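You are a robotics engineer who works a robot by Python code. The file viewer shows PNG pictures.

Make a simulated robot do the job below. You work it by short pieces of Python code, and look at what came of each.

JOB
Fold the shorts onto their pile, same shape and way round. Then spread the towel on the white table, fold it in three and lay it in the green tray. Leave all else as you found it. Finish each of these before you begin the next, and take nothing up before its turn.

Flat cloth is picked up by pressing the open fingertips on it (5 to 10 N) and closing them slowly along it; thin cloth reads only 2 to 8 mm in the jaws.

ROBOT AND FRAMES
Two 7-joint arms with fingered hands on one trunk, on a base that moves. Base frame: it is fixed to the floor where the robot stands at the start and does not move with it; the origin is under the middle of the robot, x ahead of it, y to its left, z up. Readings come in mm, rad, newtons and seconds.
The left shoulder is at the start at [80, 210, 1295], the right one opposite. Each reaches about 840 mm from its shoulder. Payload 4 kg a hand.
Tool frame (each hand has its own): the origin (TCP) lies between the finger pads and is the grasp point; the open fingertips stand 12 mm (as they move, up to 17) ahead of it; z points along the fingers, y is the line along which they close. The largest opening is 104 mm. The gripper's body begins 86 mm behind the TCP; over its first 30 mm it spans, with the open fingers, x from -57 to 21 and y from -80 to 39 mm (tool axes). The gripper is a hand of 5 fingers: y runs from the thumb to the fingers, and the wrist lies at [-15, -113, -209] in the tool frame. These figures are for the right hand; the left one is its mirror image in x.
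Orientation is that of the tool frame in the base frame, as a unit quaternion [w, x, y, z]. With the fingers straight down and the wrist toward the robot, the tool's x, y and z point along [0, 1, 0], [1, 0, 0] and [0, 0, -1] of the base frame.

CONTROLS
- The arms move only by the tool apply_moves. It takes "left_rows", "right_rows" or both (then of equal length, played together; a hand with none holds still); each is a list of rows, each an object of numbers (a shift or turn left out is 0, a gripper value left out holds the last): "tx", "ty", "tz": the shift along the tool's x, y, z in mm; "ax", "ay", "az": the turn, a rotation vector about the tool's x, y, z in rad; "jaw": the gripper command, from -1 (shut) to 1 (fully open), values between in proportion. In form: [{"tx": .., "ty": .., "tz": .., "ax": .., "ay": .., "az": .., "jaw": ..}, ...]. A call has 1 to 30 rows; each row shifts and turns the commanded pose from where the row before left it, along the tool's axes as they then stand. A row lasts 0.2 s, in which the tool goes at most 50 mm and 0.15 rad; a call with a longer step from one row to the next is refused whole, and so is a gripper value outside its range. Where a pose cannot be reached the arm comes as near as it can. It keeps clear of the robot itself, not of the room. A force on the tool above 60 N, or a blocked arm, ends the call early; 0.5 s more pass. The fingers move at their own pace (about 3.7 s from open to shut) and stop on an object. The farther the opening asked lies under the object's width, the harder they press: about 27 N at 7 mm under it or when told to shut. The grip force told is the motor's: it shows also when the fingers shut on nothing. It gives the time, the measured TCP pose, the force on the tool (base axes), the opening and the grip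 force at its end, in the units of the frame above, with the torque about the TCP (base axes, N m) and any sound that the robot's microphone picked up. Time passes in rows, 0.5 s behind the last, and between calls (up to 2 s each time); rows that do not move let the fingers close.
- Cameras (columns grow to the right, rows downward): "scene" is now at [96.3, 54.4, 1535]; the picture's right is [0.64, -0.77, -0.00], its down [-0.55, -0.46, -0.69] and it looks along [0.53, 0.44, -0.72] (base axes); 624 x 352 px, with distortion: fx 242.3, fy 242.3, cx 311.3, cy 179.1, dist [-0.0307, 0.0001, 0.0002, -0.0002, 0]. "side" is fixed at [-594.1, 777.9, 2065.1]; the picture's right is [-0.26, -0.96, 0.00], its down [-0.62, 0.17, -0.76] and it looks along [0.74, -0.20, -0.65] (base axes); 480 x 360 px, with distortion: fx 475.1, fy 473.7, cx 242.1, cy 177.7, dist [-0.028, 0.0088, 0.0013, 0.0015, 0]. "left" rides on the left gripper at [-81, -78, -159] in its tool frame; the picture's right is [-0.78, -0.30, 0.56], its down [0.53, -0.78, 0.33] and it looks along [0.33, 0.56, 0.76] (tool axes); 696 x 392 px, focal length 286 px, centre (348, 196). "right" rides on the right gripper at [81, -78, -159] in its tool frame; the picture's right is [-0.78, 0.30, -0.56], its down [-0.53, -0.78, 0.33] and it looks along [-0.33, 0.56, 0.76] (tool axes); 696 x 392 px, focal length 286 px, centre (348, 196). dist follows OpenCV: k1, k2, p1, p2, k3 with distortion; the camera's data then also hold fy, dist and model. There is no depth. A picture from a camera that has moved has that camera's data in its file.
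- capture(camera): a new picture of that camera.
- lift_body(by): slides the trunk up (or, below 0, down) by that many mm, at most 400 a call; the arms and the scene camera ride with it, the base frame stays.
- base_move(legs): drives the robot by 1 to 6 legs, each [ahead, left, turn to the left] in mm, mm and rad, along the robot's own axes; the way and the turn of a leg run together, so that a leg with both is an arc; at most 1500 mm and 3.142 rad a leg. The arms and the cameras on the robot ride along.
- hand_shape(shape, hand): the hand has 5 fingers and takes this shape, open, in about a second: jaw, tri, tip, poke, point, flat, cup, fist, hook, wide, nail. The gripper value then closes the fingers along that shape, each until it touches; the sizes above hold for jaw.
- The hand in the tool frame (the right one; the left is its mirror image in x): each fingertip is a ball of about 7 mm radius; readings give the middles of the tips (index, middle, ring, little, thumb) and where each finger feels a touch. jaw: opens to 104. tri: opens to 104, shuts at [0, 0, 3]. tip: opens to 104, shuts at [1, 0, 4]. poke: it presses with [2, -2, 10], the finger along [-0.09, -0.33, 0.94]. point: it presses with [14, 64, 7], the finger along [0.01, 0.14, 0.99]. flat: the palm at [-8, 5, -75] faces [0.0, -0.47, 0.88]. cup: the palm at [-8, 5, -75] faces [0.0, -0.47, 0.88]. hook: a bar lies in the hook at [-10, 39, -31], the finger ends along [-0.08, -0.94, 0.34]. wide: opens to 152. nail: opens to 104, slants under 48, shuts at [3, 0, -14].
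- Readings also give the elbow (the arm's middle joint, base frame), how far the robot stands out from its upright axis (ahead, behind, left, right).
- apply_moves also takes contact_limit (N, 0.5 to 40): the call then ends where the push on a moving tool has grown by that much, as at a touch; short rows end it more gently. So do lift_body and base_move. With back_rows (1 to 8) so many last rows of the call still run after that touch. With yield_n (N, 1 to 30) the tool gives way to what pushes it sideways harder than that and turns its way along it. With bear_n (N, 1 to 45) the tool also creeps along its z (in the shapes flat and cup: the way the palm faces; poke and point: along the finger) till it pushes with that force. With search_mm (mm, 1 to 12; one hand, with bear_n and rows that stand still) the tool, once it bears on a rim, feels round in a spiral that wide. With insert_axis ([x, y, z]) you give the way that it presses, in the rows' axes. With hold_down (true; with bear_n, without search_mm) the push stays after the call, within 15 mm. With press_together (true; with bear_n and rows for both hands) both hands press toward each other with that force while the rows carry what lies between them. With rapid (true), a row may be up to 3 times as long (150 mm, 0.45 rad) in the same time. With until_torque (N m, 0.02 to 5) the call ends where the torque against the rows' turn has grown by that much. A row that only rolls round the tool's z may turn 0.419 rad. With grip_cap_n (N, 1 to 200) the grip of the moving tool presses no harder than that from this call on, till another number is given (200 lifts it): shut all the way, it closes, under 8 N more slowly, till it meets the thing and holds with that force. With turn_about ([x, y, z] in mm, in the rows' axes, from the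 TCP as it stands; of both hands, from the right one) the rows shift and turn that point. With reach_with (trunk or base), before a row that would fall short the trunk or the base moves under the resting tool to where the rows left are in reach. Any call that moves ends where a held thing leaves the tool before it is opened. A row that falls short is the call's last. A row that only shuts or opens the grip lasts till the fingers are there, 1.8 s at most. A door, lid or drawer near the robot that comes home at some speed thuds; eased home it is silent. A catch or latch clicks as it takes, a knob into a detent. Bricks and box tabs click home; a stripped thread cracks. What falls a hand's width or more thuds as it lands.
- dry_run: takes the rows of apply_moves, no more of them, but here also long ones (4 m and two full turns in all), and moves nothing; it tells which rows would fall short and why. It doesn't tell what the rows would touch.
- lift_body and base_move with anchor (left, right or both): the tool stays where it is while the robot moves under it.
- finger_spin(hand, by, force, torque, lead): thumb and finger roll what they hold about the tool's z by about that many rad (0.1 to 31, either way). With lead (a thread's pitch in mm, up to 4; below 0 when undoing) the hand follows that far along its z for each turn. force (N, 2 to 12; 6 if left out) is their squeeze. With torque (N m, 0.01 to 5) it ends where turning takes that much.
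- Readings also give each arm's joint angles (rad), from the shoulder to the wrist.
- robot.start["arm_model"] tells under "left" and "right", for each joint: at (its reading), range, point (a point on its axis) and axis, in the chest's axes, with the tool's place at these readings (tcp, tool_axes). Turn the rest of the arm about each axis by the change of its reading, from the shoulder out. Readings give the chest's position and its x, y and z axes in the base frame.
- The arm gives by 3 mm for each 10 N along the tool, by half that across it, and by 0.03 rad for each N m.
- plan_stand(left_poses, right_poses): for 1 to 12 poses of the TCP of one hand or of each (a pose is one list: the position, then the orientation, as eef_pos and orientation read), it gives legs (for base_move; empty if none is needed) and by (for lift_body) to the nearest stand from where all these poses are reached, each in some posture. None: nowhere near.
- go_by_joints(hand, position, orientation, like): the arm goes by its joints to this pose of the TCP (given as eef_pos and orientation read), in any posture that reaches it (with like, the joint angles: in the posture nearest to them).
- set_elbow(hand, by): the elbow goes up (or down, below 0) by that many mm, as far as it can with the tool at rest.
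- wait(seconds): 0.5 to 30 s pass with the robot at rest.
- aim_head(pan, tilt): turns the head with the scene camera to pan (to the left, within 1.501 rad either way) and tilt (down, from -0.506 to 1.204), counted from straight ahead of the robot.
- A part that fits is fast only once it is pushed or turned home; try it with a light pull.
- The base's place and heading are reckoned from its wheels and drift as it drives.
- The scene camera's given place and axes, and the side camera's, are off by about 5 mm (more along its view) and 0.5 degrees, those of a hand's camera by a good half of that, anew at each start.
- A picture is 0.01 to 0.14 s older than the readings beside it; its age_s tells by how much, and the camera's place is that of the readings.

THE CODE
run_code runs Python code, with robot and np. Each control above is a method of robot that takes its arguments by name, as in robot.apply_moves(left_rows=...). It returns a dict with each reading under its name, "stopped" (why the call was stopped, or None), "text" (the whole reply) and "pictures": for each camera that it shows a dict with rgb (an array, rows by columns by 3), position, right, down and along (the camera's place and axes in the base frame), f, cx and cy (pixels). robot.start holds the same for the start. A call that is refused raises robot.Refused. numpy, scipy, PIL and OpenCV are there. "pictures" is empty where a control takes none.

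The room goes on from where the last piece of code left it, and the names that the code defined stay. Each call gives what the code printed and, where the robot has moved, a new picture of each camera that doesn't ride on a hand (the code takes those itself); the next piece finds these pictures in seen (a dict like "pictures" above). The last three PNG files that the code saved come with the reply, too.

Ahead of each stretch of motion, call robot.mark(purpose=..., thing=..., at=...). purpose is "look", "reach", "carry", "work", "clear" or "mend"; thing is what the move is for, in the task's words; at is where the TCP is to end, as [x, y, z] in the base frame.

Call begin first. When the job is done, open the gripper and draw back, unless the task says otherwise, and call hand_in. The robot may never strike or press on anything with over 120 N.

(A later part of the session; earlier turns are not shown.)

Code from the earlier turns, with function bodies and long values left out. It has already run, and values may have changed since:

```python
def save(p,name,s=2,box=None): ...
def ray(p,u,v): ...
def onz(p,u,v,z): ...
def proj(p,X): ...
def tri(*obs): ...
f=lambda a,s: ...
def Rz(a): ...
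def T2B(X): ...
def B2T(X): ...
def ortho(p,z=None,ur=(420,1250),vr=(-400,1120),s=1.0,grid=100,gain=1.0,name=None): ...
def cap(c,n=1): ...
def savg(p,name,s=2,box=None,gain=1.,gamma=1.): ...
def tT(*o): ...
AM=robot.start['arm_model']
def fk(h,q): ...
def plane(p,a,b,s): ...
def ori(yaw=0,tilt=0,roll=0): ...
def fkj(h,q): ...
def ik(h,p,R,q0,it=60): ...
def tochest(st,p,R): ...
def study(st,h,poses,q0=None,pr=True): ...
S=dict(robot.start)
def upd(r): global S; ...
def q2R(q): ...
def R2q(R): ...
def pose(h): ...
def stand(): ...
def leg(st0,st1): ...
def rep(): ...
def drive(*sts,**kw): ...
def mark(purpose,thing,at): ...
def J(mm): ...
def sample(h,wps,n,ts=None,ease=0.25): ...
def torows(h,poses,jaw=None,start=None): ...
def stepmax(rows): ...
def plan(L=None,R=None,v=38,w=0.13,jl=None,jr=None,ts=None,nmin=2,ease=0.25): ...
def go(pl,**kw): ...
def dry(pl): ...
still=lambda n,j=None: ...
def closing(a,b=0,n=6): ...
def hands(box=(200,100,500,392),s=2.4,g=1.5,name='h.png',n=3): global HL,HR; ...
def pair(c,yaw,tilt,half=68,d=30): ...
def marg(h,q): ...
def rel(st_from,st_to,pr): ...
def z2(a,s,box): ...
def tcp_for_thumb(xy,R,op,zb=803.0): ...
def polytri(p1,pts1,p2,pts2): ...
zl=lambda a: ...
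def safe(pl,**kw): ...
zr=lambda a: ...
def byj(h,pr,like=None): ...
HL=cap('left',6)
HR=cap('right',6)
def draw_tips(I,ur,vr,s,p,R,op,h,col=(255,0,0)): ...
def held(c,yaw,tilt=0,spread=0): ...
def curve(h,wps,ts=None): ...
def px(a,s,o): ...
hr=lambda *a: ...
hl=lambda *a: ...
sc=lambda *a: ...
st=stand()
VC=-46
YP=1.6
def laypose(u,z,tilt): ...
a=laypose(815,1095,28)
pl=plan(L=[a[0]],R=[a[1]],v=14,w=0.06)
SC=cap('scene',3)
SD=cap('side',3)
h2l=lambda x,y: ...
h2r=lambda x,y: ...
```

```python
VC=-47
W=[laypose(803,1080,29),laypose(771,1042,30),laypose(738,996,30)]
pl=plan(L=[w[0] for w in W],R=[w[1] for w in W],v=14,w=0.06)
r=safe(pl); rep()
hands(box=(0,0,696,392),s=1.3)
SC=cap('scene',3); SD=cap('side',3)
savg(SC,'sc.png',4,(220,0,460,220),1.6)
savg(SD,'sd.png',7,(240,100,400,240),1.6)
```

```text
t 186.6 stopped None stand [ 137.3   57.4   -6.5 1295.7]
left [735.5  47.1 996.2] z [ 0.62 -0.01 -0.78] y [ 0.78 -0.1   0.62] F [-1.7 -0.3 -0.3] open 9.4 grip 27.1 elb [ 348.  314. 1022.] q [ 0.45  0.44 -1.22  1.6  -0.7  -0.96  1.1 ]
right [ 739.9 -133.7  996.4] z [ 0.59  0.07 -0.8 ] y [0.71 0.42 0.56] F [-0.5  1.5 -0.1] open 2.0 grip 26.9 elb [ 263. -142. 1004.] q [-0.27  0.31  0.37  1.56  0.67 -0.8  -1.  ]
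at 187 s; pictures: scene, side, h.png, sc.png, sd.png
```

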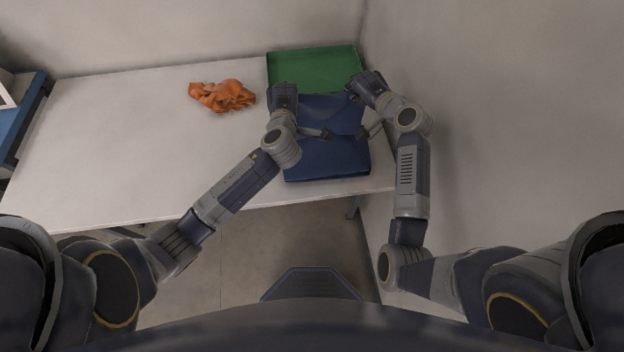

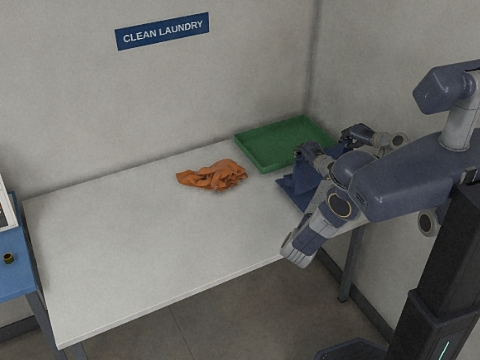

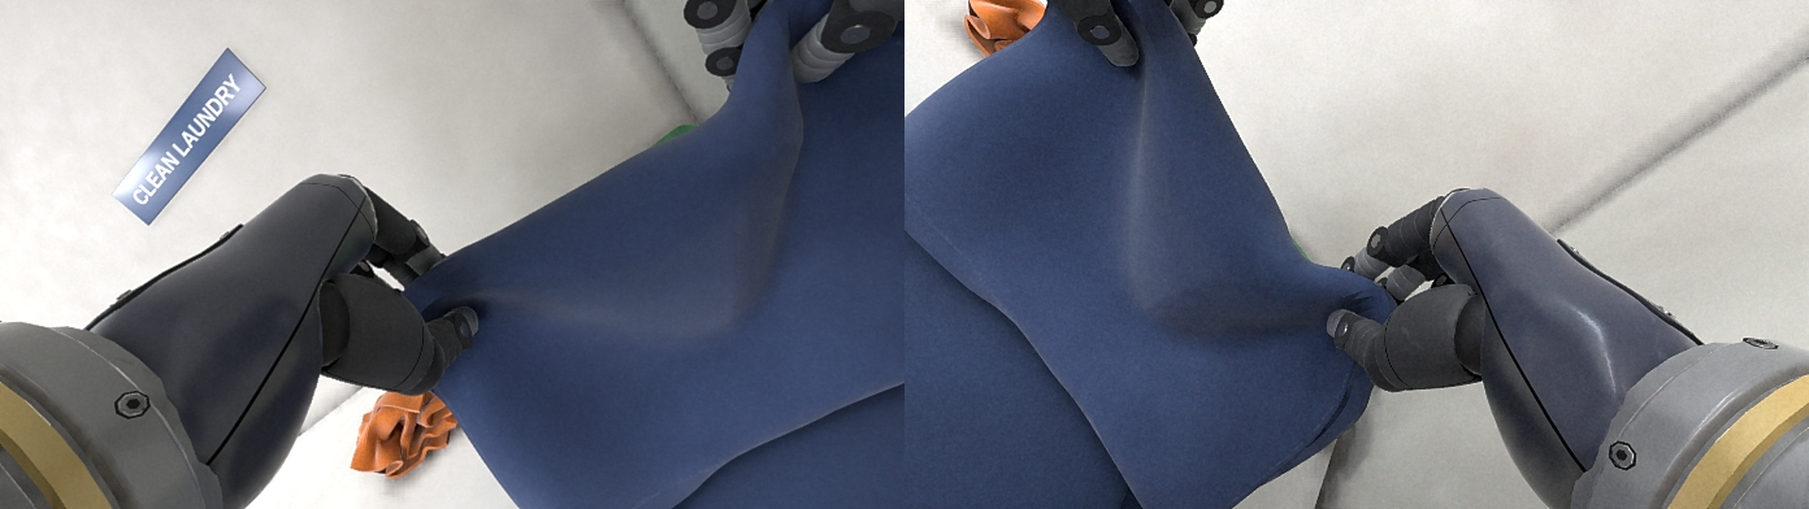

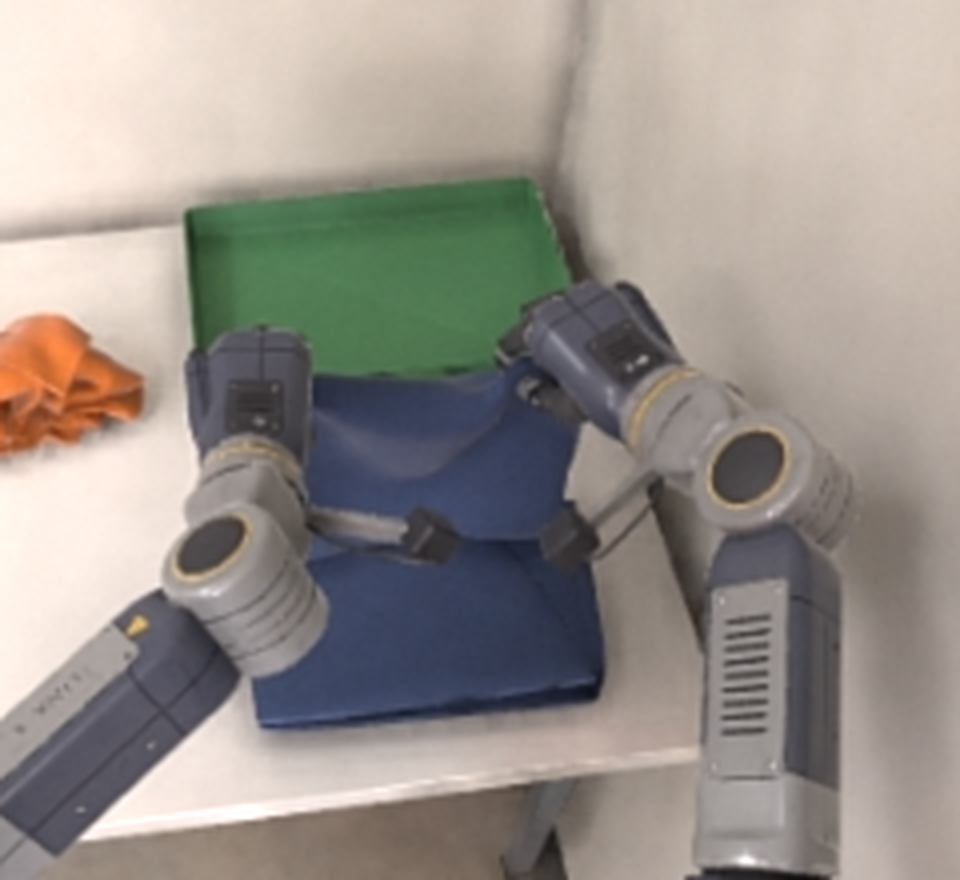

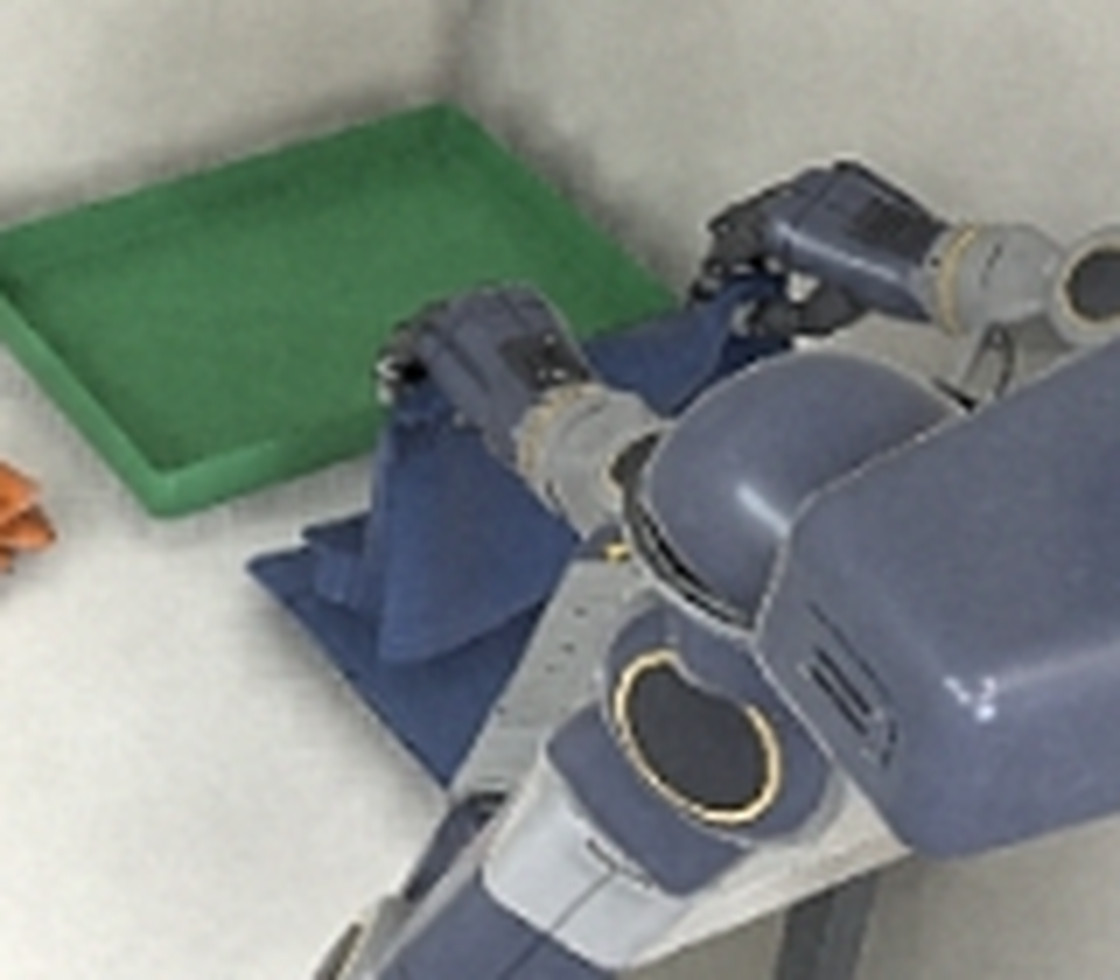

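```python
sc=lambda *a:(SC,*px(a,4,(220,0)))
print([B2T(onz(*sc(*q),842)).round() for q in ((320,557),(480,540),(545,540))])
W=[laypose(712,978,30),laypose(680,942,30),laypose(655,910,29)]
pl=plan(L=[w[0] for w in W],R=[w[1] for w in W],v=12,w=0.06)
r=safe(pl); rep()
hands(box=(0,0,696,392),s=1.3)
SC=cap('scene',3); SD=cap('side',3)
savg(SC,'sc.png',4,(220,0,460,220),1.6)
savg(SD,'sd.png',7,(240,100,400,240),1.6)
```

```text
[array([726.,  30., 842.]), array([ 729., -108.,  842.]), array([ 723., -164.,  842.])]
t 190.0 stopped None stand [ 137.3   57.4   -6.5 1295.3]
left [652.1  44.6 909.8] z [ 0.61 -0.01 -0.8 ] y [ 0.79 -0.11  0.6 ] F [-1.9 -1.  -1.2] open 9.4 grip 26.7 elb [ 182.  235. 1001.] q [ 0.81 -0.18 -1.27  1.59 -1.26 -0.55  1.11]
right [ 657.8 -135.8  909.9] z [ 0.58  0.08 -0.81] y [0.72 0.41 0.56] F [-1.4  0.8  0.6] open 2.0 grip 26.6 elb [ 163. -158.  996.] q [-0.28 -0.03  0.35  1.61  0.98 -0.6  -1.25]
at 190 s; pictures: scene, side, h.png, sc.png, sd.png
```

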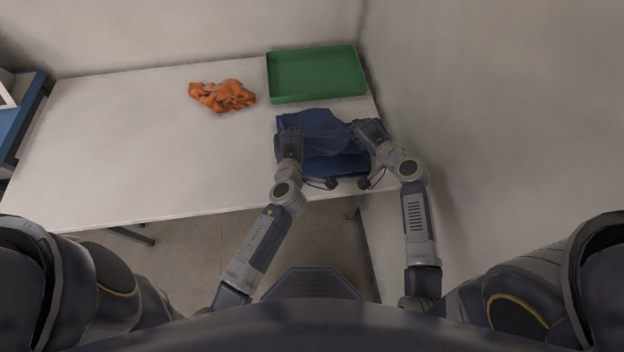

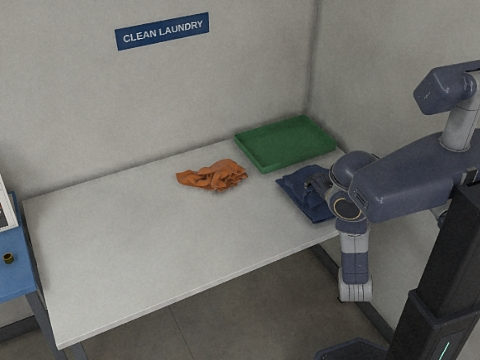

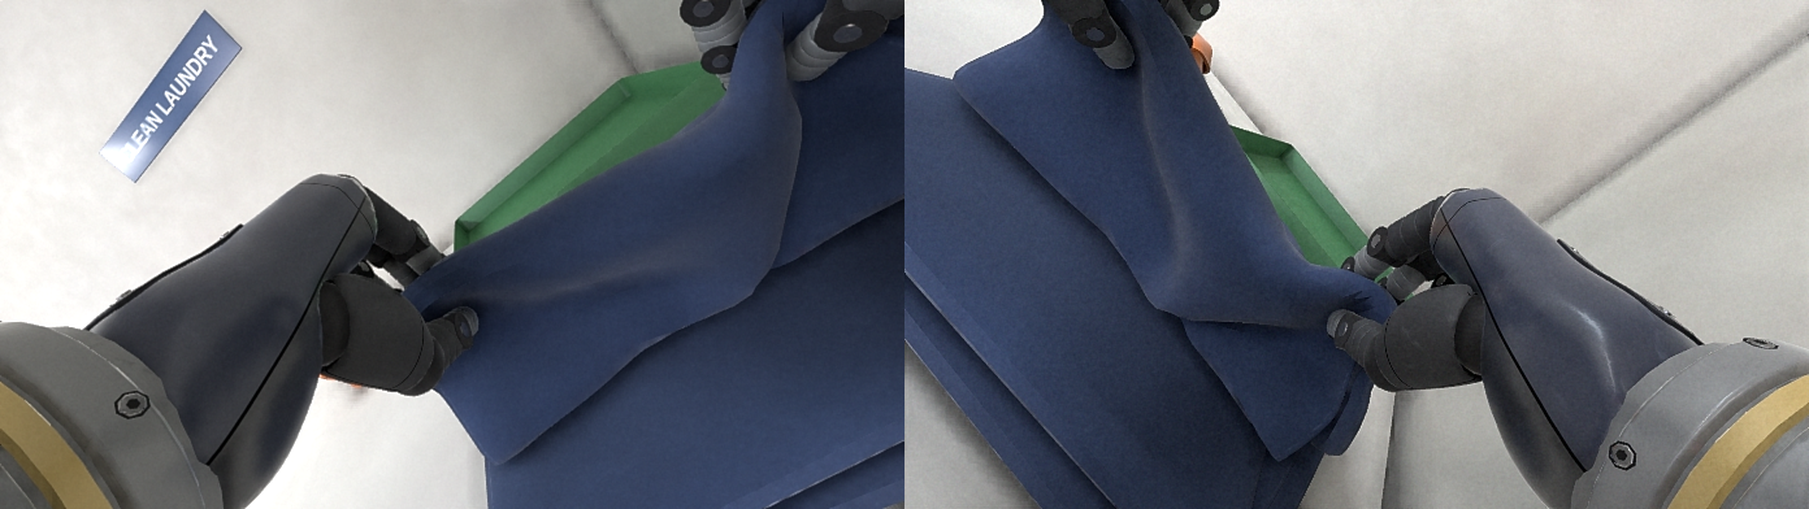

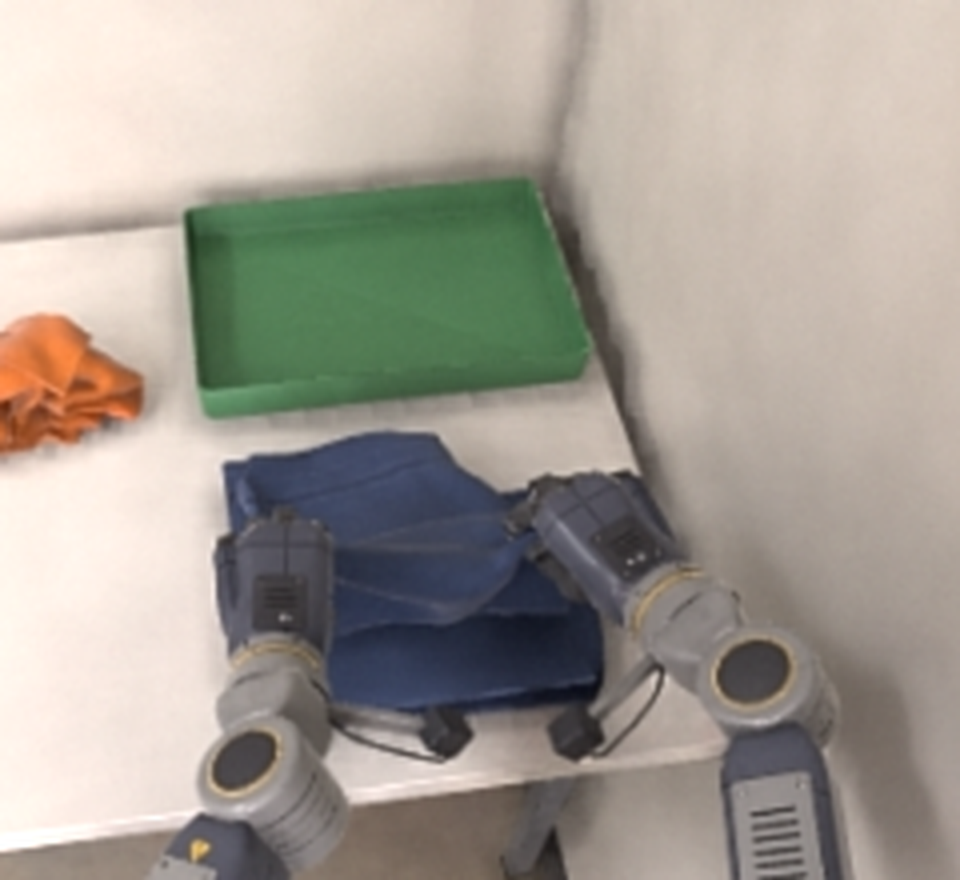

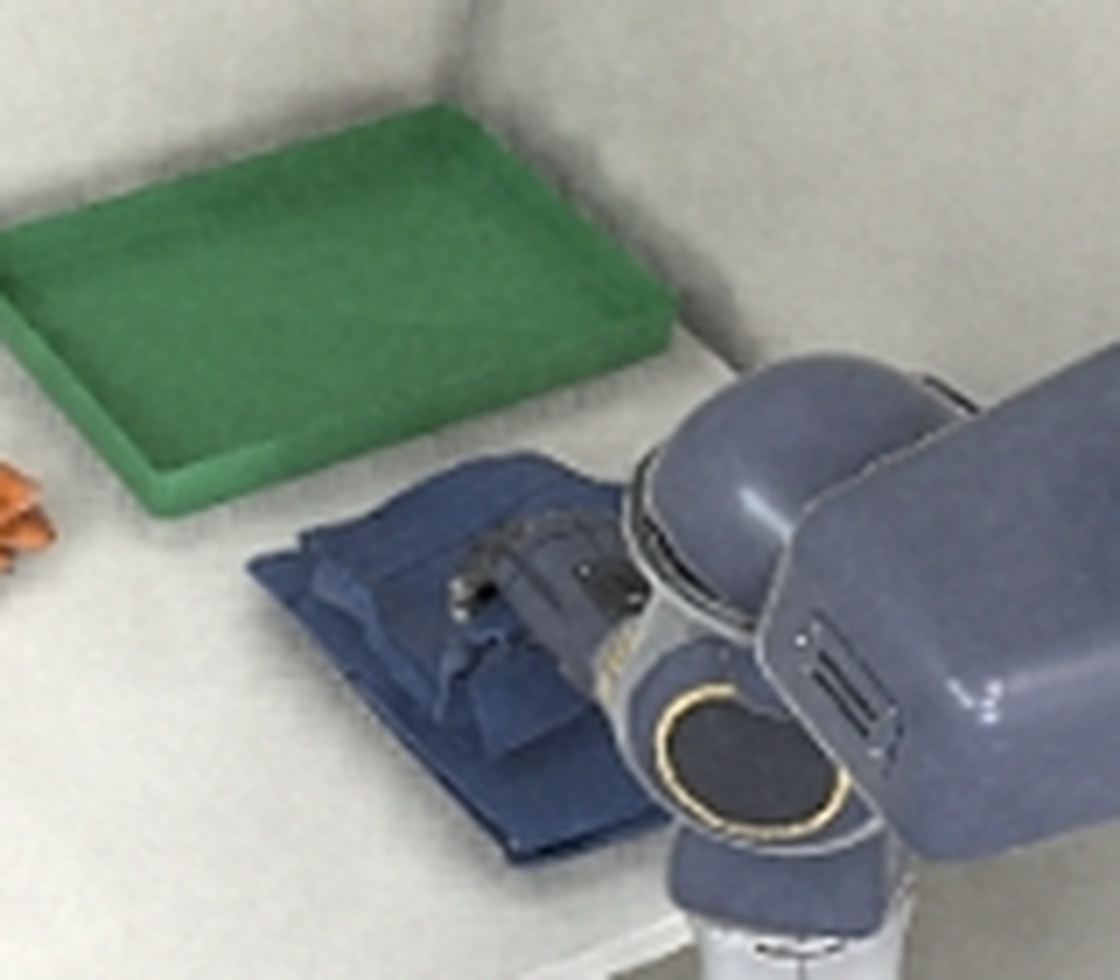

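```python
savg(HR,'hr.png',3.2,(0,0,420,392),2.6)
savg(HL,'hl.png',3.2,(276,30,696,392),2.6)
print('left corner',tT(h2l(497,463),h2r(953,80)))
print('mid',tT(h2l(755,292),h2r(1150,300)))
print('right corner',B2T(onz(*h2r(1283,458),845)).round())
```

```text
left corner (array([626.,  73., 845.]), [0.4, 0.4])
mid (array([620., -67., 858.]), [0.7, 0.7])
right corner [ 635. -166.  845.]
at 190 s; pictures: hr.png, hl.png
```

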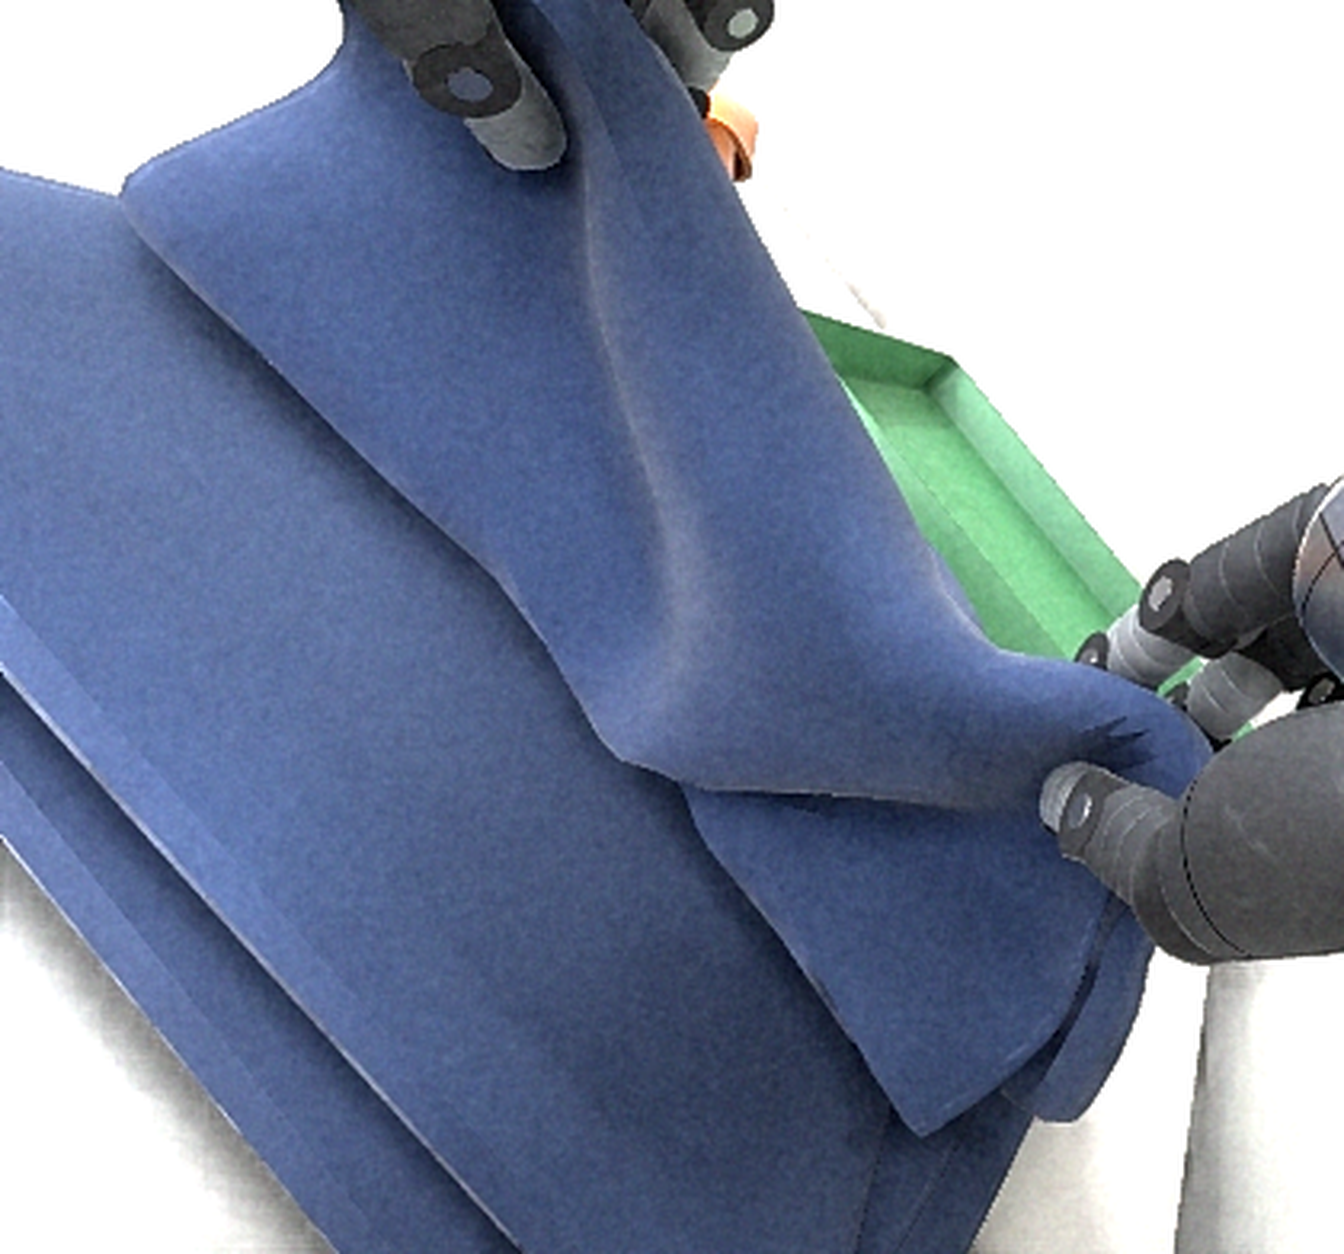

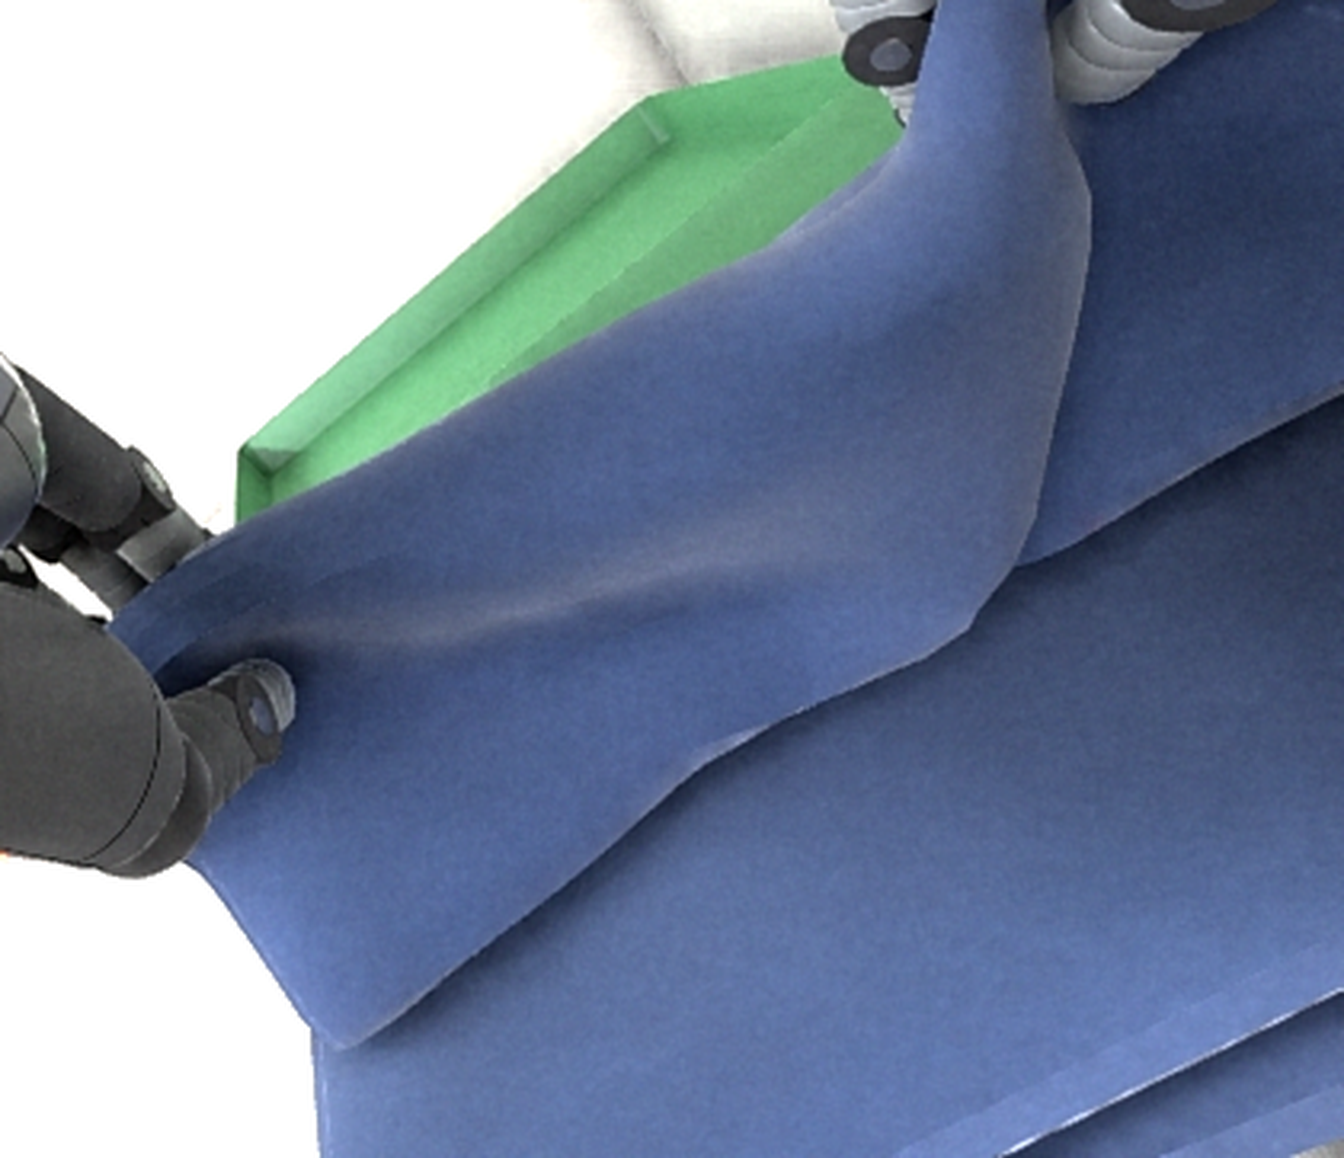

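```python
mark('mend','shorts',(605,-137,860))
W=[laypose(698,962,31),laypose(738,1000,33),laypose(776,1006,35)]
pl=plan(L=[w[0] for w in W],R=[w[1] for w in W],v=16,w=0.06)
r=safe(pl); rep()
hands(box=(0,0,696,392),s=1.3)
SC=cap('scene',3); SD=cap('side',3)
savg(SC,'sc.png',4,(220,0,460,220),1.6)
savg(SD,'sd.png',7,(240,100,400,240),1.6)
```

```text
t 193.2 stopped None stand [ 137.2   57.4   -6.5 1295.1]
left [ 773.2   49.4 1006.6] z [ 0.69 -0.   -0.73] y [ 0.72 -0.11  0.68] F [-1.2 -1.4 -3. ] open 9.4 grip 27.1 elb [ 372.  317. 1033.] q [ 0.41  0.53 -1.2   1.49 -0.76 -0.89  1.21]
right [ 778.7 -132.4 1006.6] z [ 0.66  0.07 -0.75] y [0.66 0.41 0.63] F [-0.2  1.6 -0.7] open 2.2 grip 26.8 elb [ 288. -138. 1012.] q [-0.27  0.4   0.39  1.42  0.77 -0.71 -1.15]
at 194 s; pictures: scene, side, h.png, sc.png, sd.png
```

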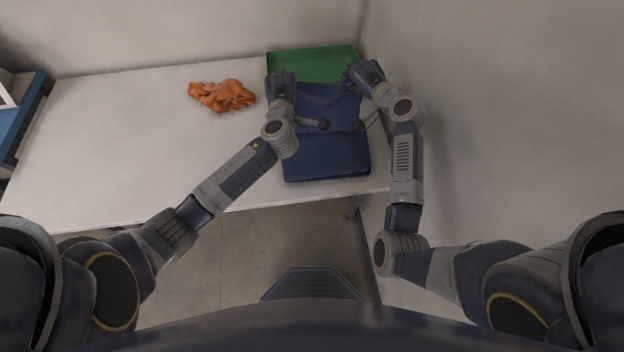

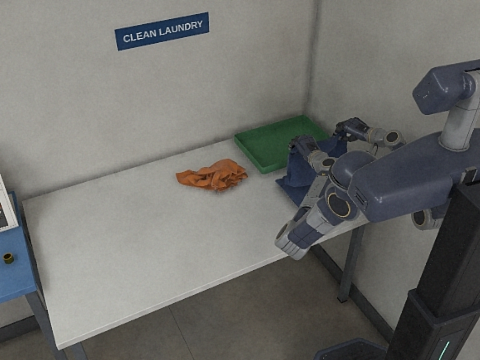

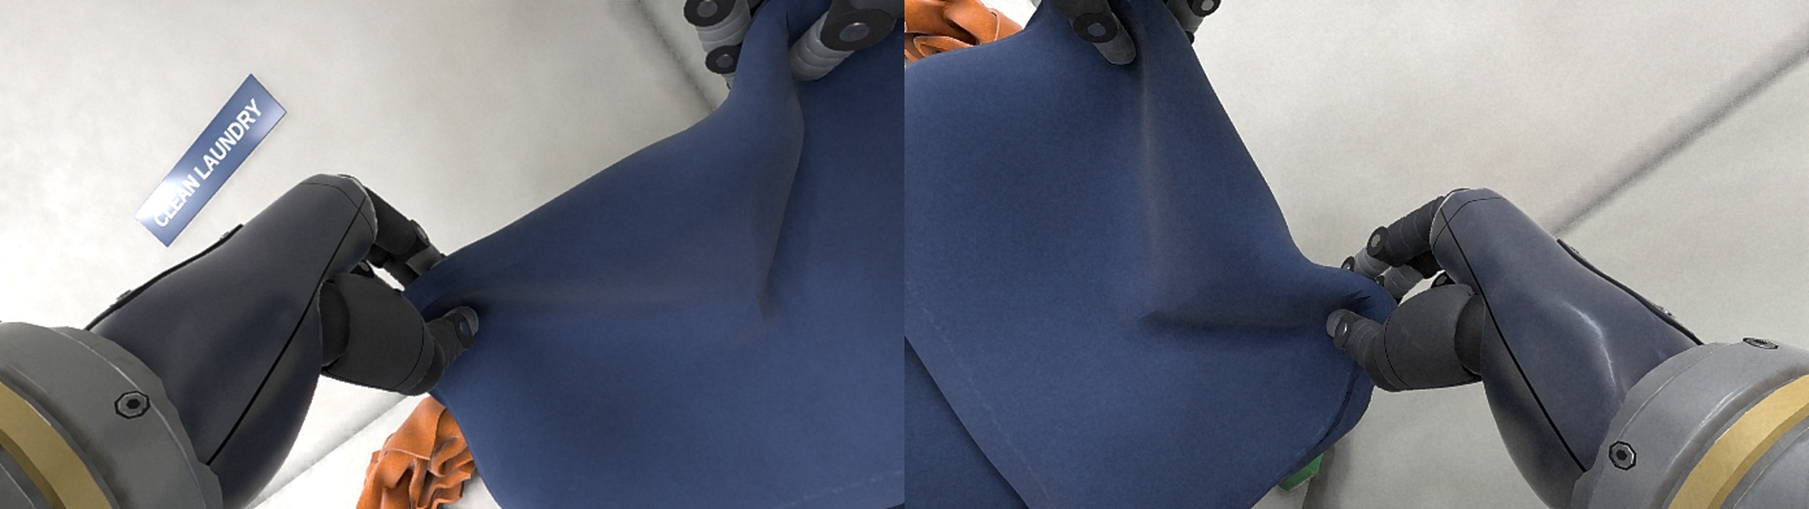

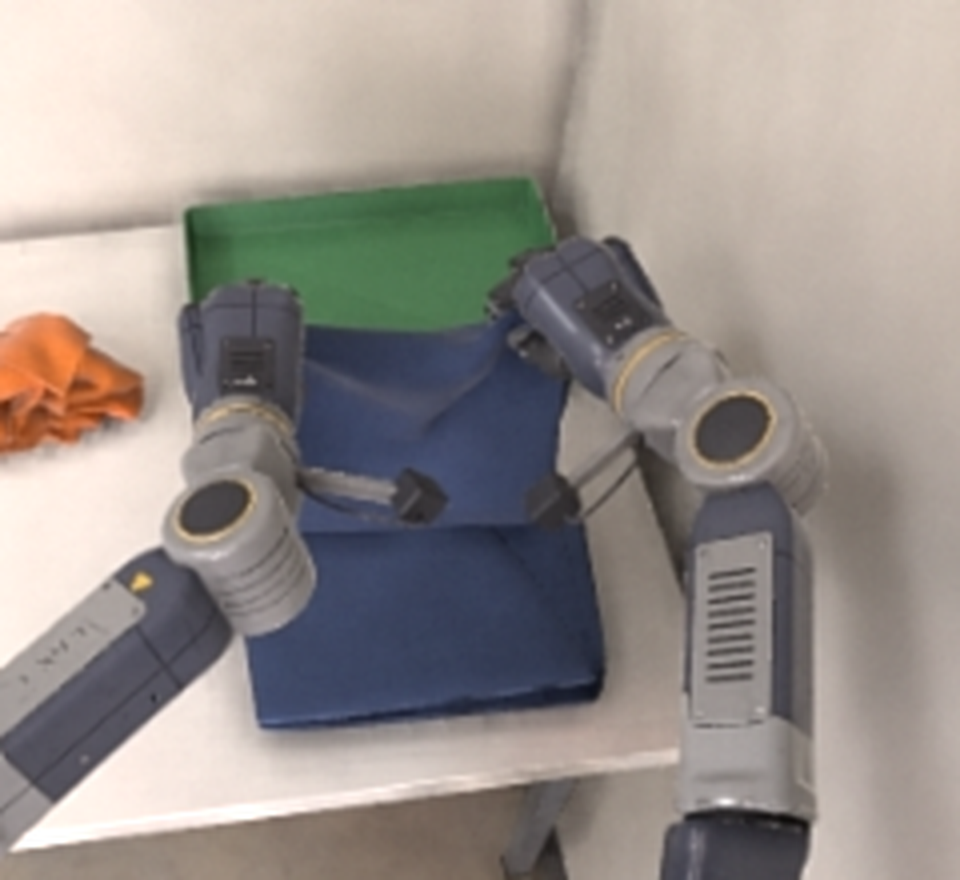

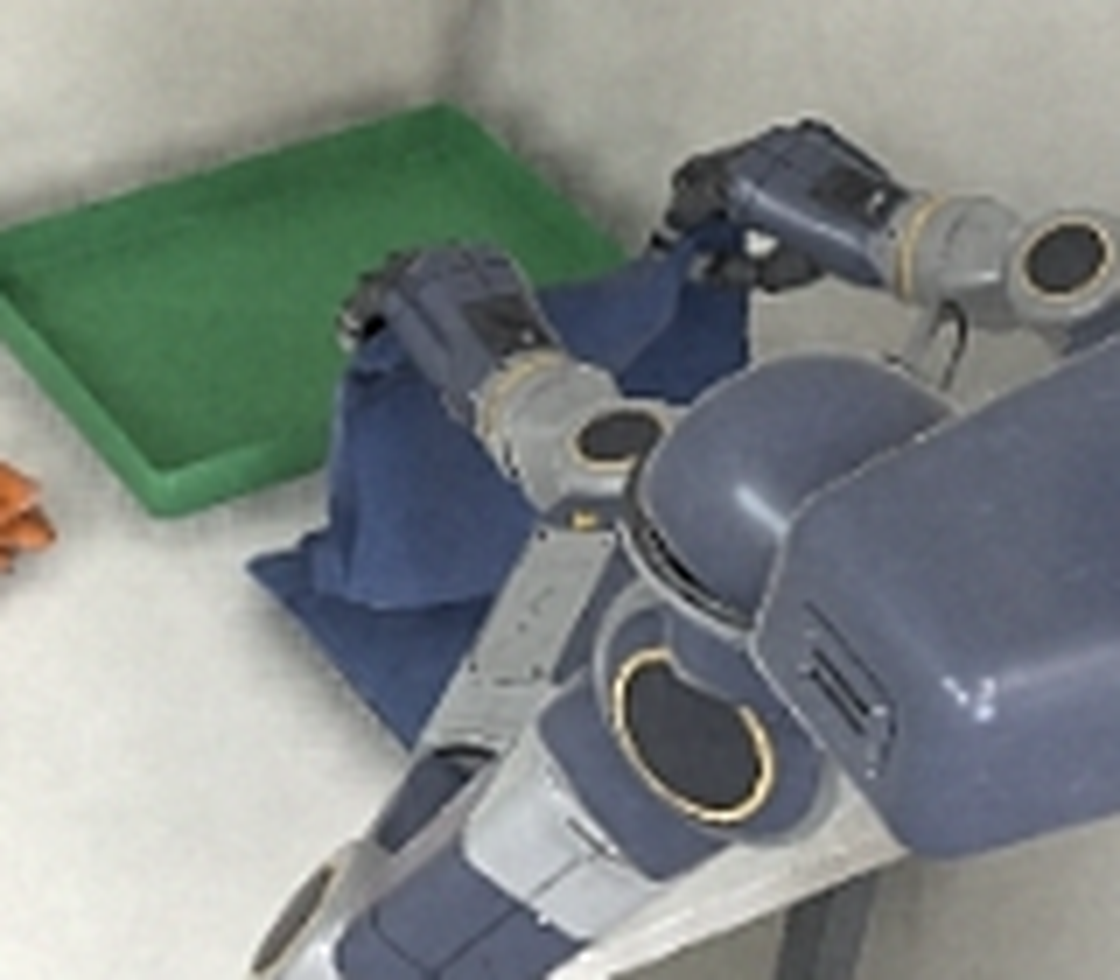

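```python
print([B2T(onz(*sc(*q),845)).round() for q in ((310,532),(420,529),(520,523))])
sd=lambda *a:(SD,*px(a,7,(240,100)))
print('side hem', [B2T(onz(*sd(*q),845)).round() for q in ((345,600),(400,612),(490,592))], 'pile corner',B2T(onz(*sd(248,566),828)).round(),'my waist corner',B2T(onz(*sd(300,535),840)).round())
print(B2T(onz(*h2r(940,390),845)).round(),B2T(onz(*h2r(1025,505),845)).round())
```

```text
[array([751.,  36., 845.]), array([744., -58., 845.]), array([ 740., -145.,  845.])]
side hem [array([735.,  82., 845.]), array([712.,  61., 845.]), array([703.,   7., 845.])] pile corner [801. 105. 828.] my waist corner [799.  72. 840.]
[737. -34. 845.] [ 734. -100.  845.]
at 194 s; pictures: none, as the robot has not moved
```

```python
mark('carry','shorts',(603,-136,864))
def lp(u,z,tilt,dv=0): return held((u,VC+dv+(u-600)*0.028,z),YP,tilt)
W=[lp(801,1010,36,6),lp(799,993,36,8),lp(772,977,35,8),lp(735,945,33,7),lp(695,912,31,6),lp(655,888,29,4)]
pl=plan(L=[w[0] for w in W],R=[w[1] for w in W],v=13,w=0.06)
r=safe(pl); rep()
hands(box=(0,0,696,392),s=1.3)
SC=cap('scene',3); SD=cap('side',3)
savg(SC,'sc.png',4,(220,0,460,220),1.6)
savg(SD,'sd.png',7,(240,100,400,240),1.6)
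```

```text
t 199.7 stopped None stand [ 137.3   57.4   -6.5 1295.8]
left [652.9  49.5 887.2] z [ 0.61 -0.   -0.79] y [ 0.79 -0.11  0.61] F [-1.   0.2 -0.2] open 9.4 grip 27.1 elb [ 177.  228. 1003.] q [ 0.83 -0.2  -1.23  1.51 -1.41 -0.48  1.25]
right [ 657.7 -132.4  887.7] z [ 0.58  0.07 -0.81] y [0.72 0.41 0.55] F [ 0.6  1.5 -0.1] open 2.2 grip 27.2 elb [ 161. -159.  997.] q [-0.3  -0.04  0.34  1.54  1.04 -0.54 -1.33]
at 200 s; pictures: scene, side, h.png, sc.png, sd.png
```

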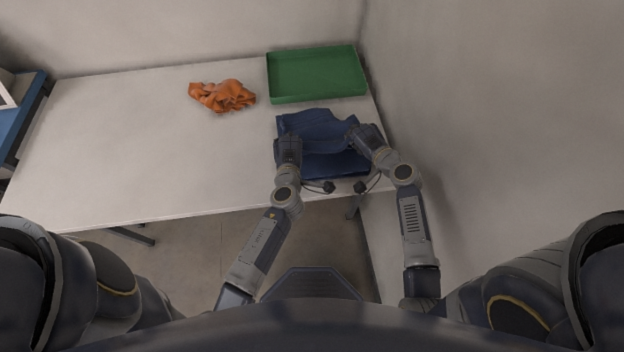

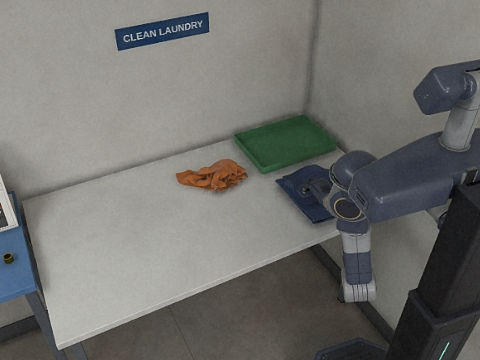

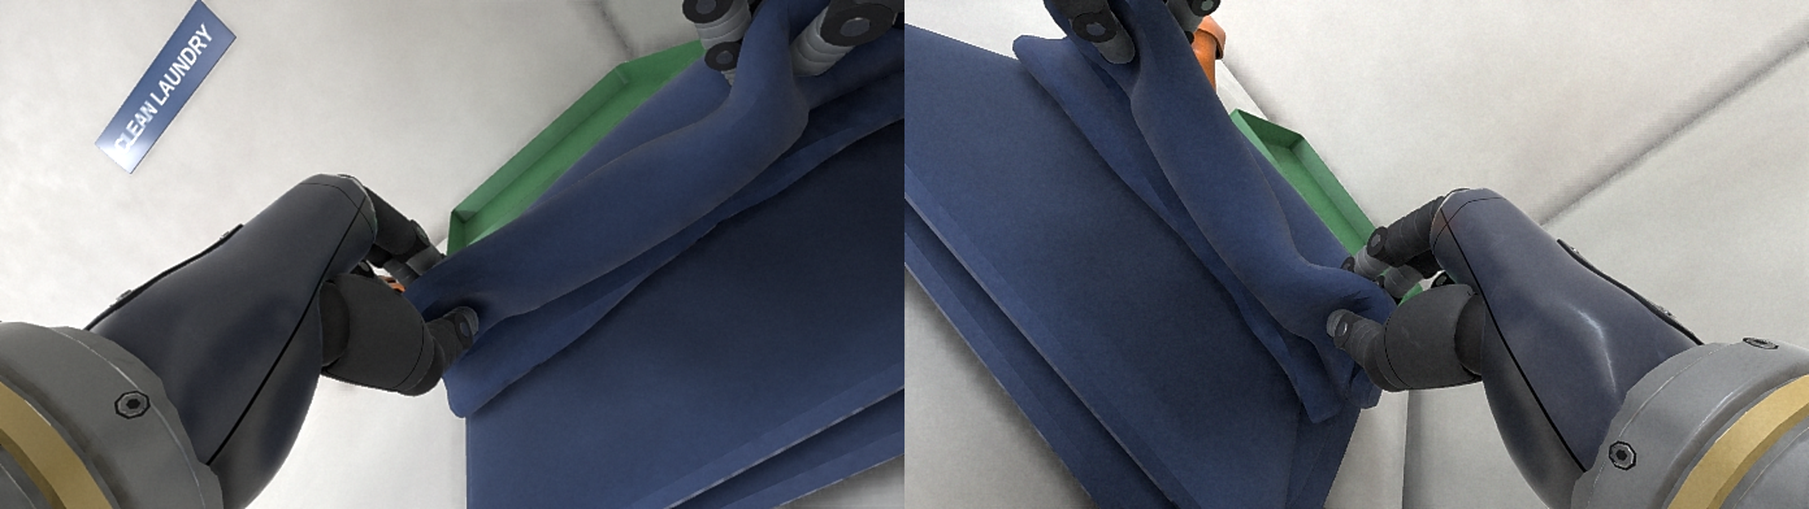

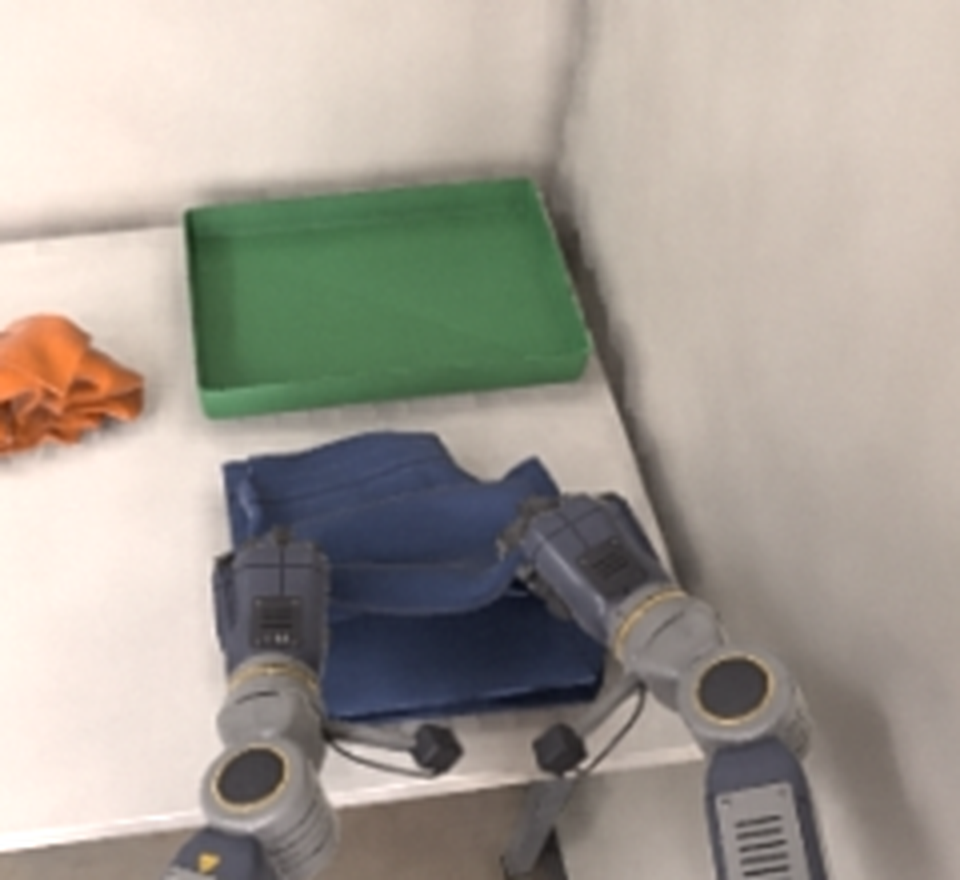

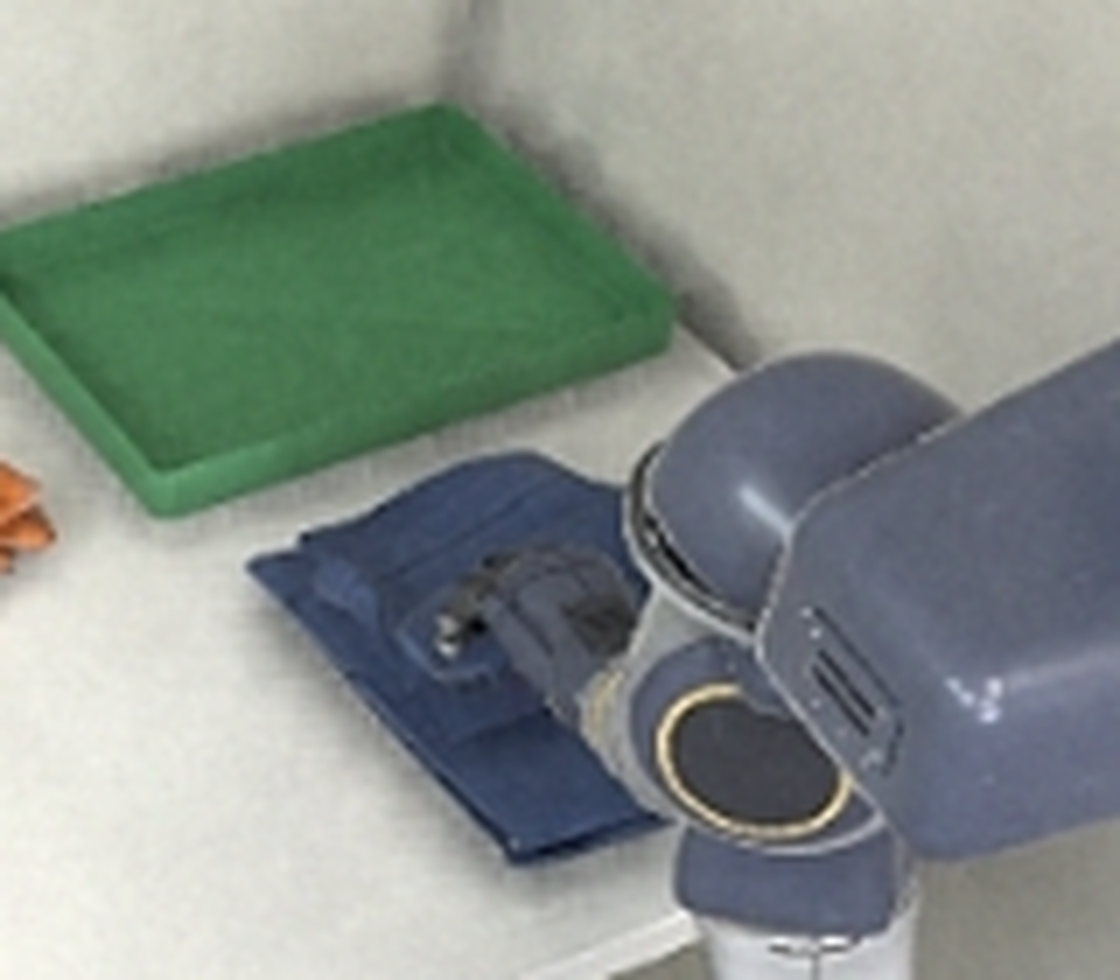

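```python
savg(HR,'hr.png',3.6,(40,0,420,360),3.2)
savg(HL,'hl.png',3.6,(316,0,696,360),3.2)
print('left corner',tT(h2l(462,416),h2r(1017,42)))
print('right corner',B2T(onz(*h2r(1315,422),842)).round())
print('hump',tT(sc(538,458),(SD,330,160)))
```

```text
left corner (array([645.,  83., 846.]), [0.9, 0.9])
right corner [ 647. -161.  842.]
hump (array([ 835., -187.,  808.]), [5.3, 5.3])
at 200 s; pictures: hr.png, hl.png
```

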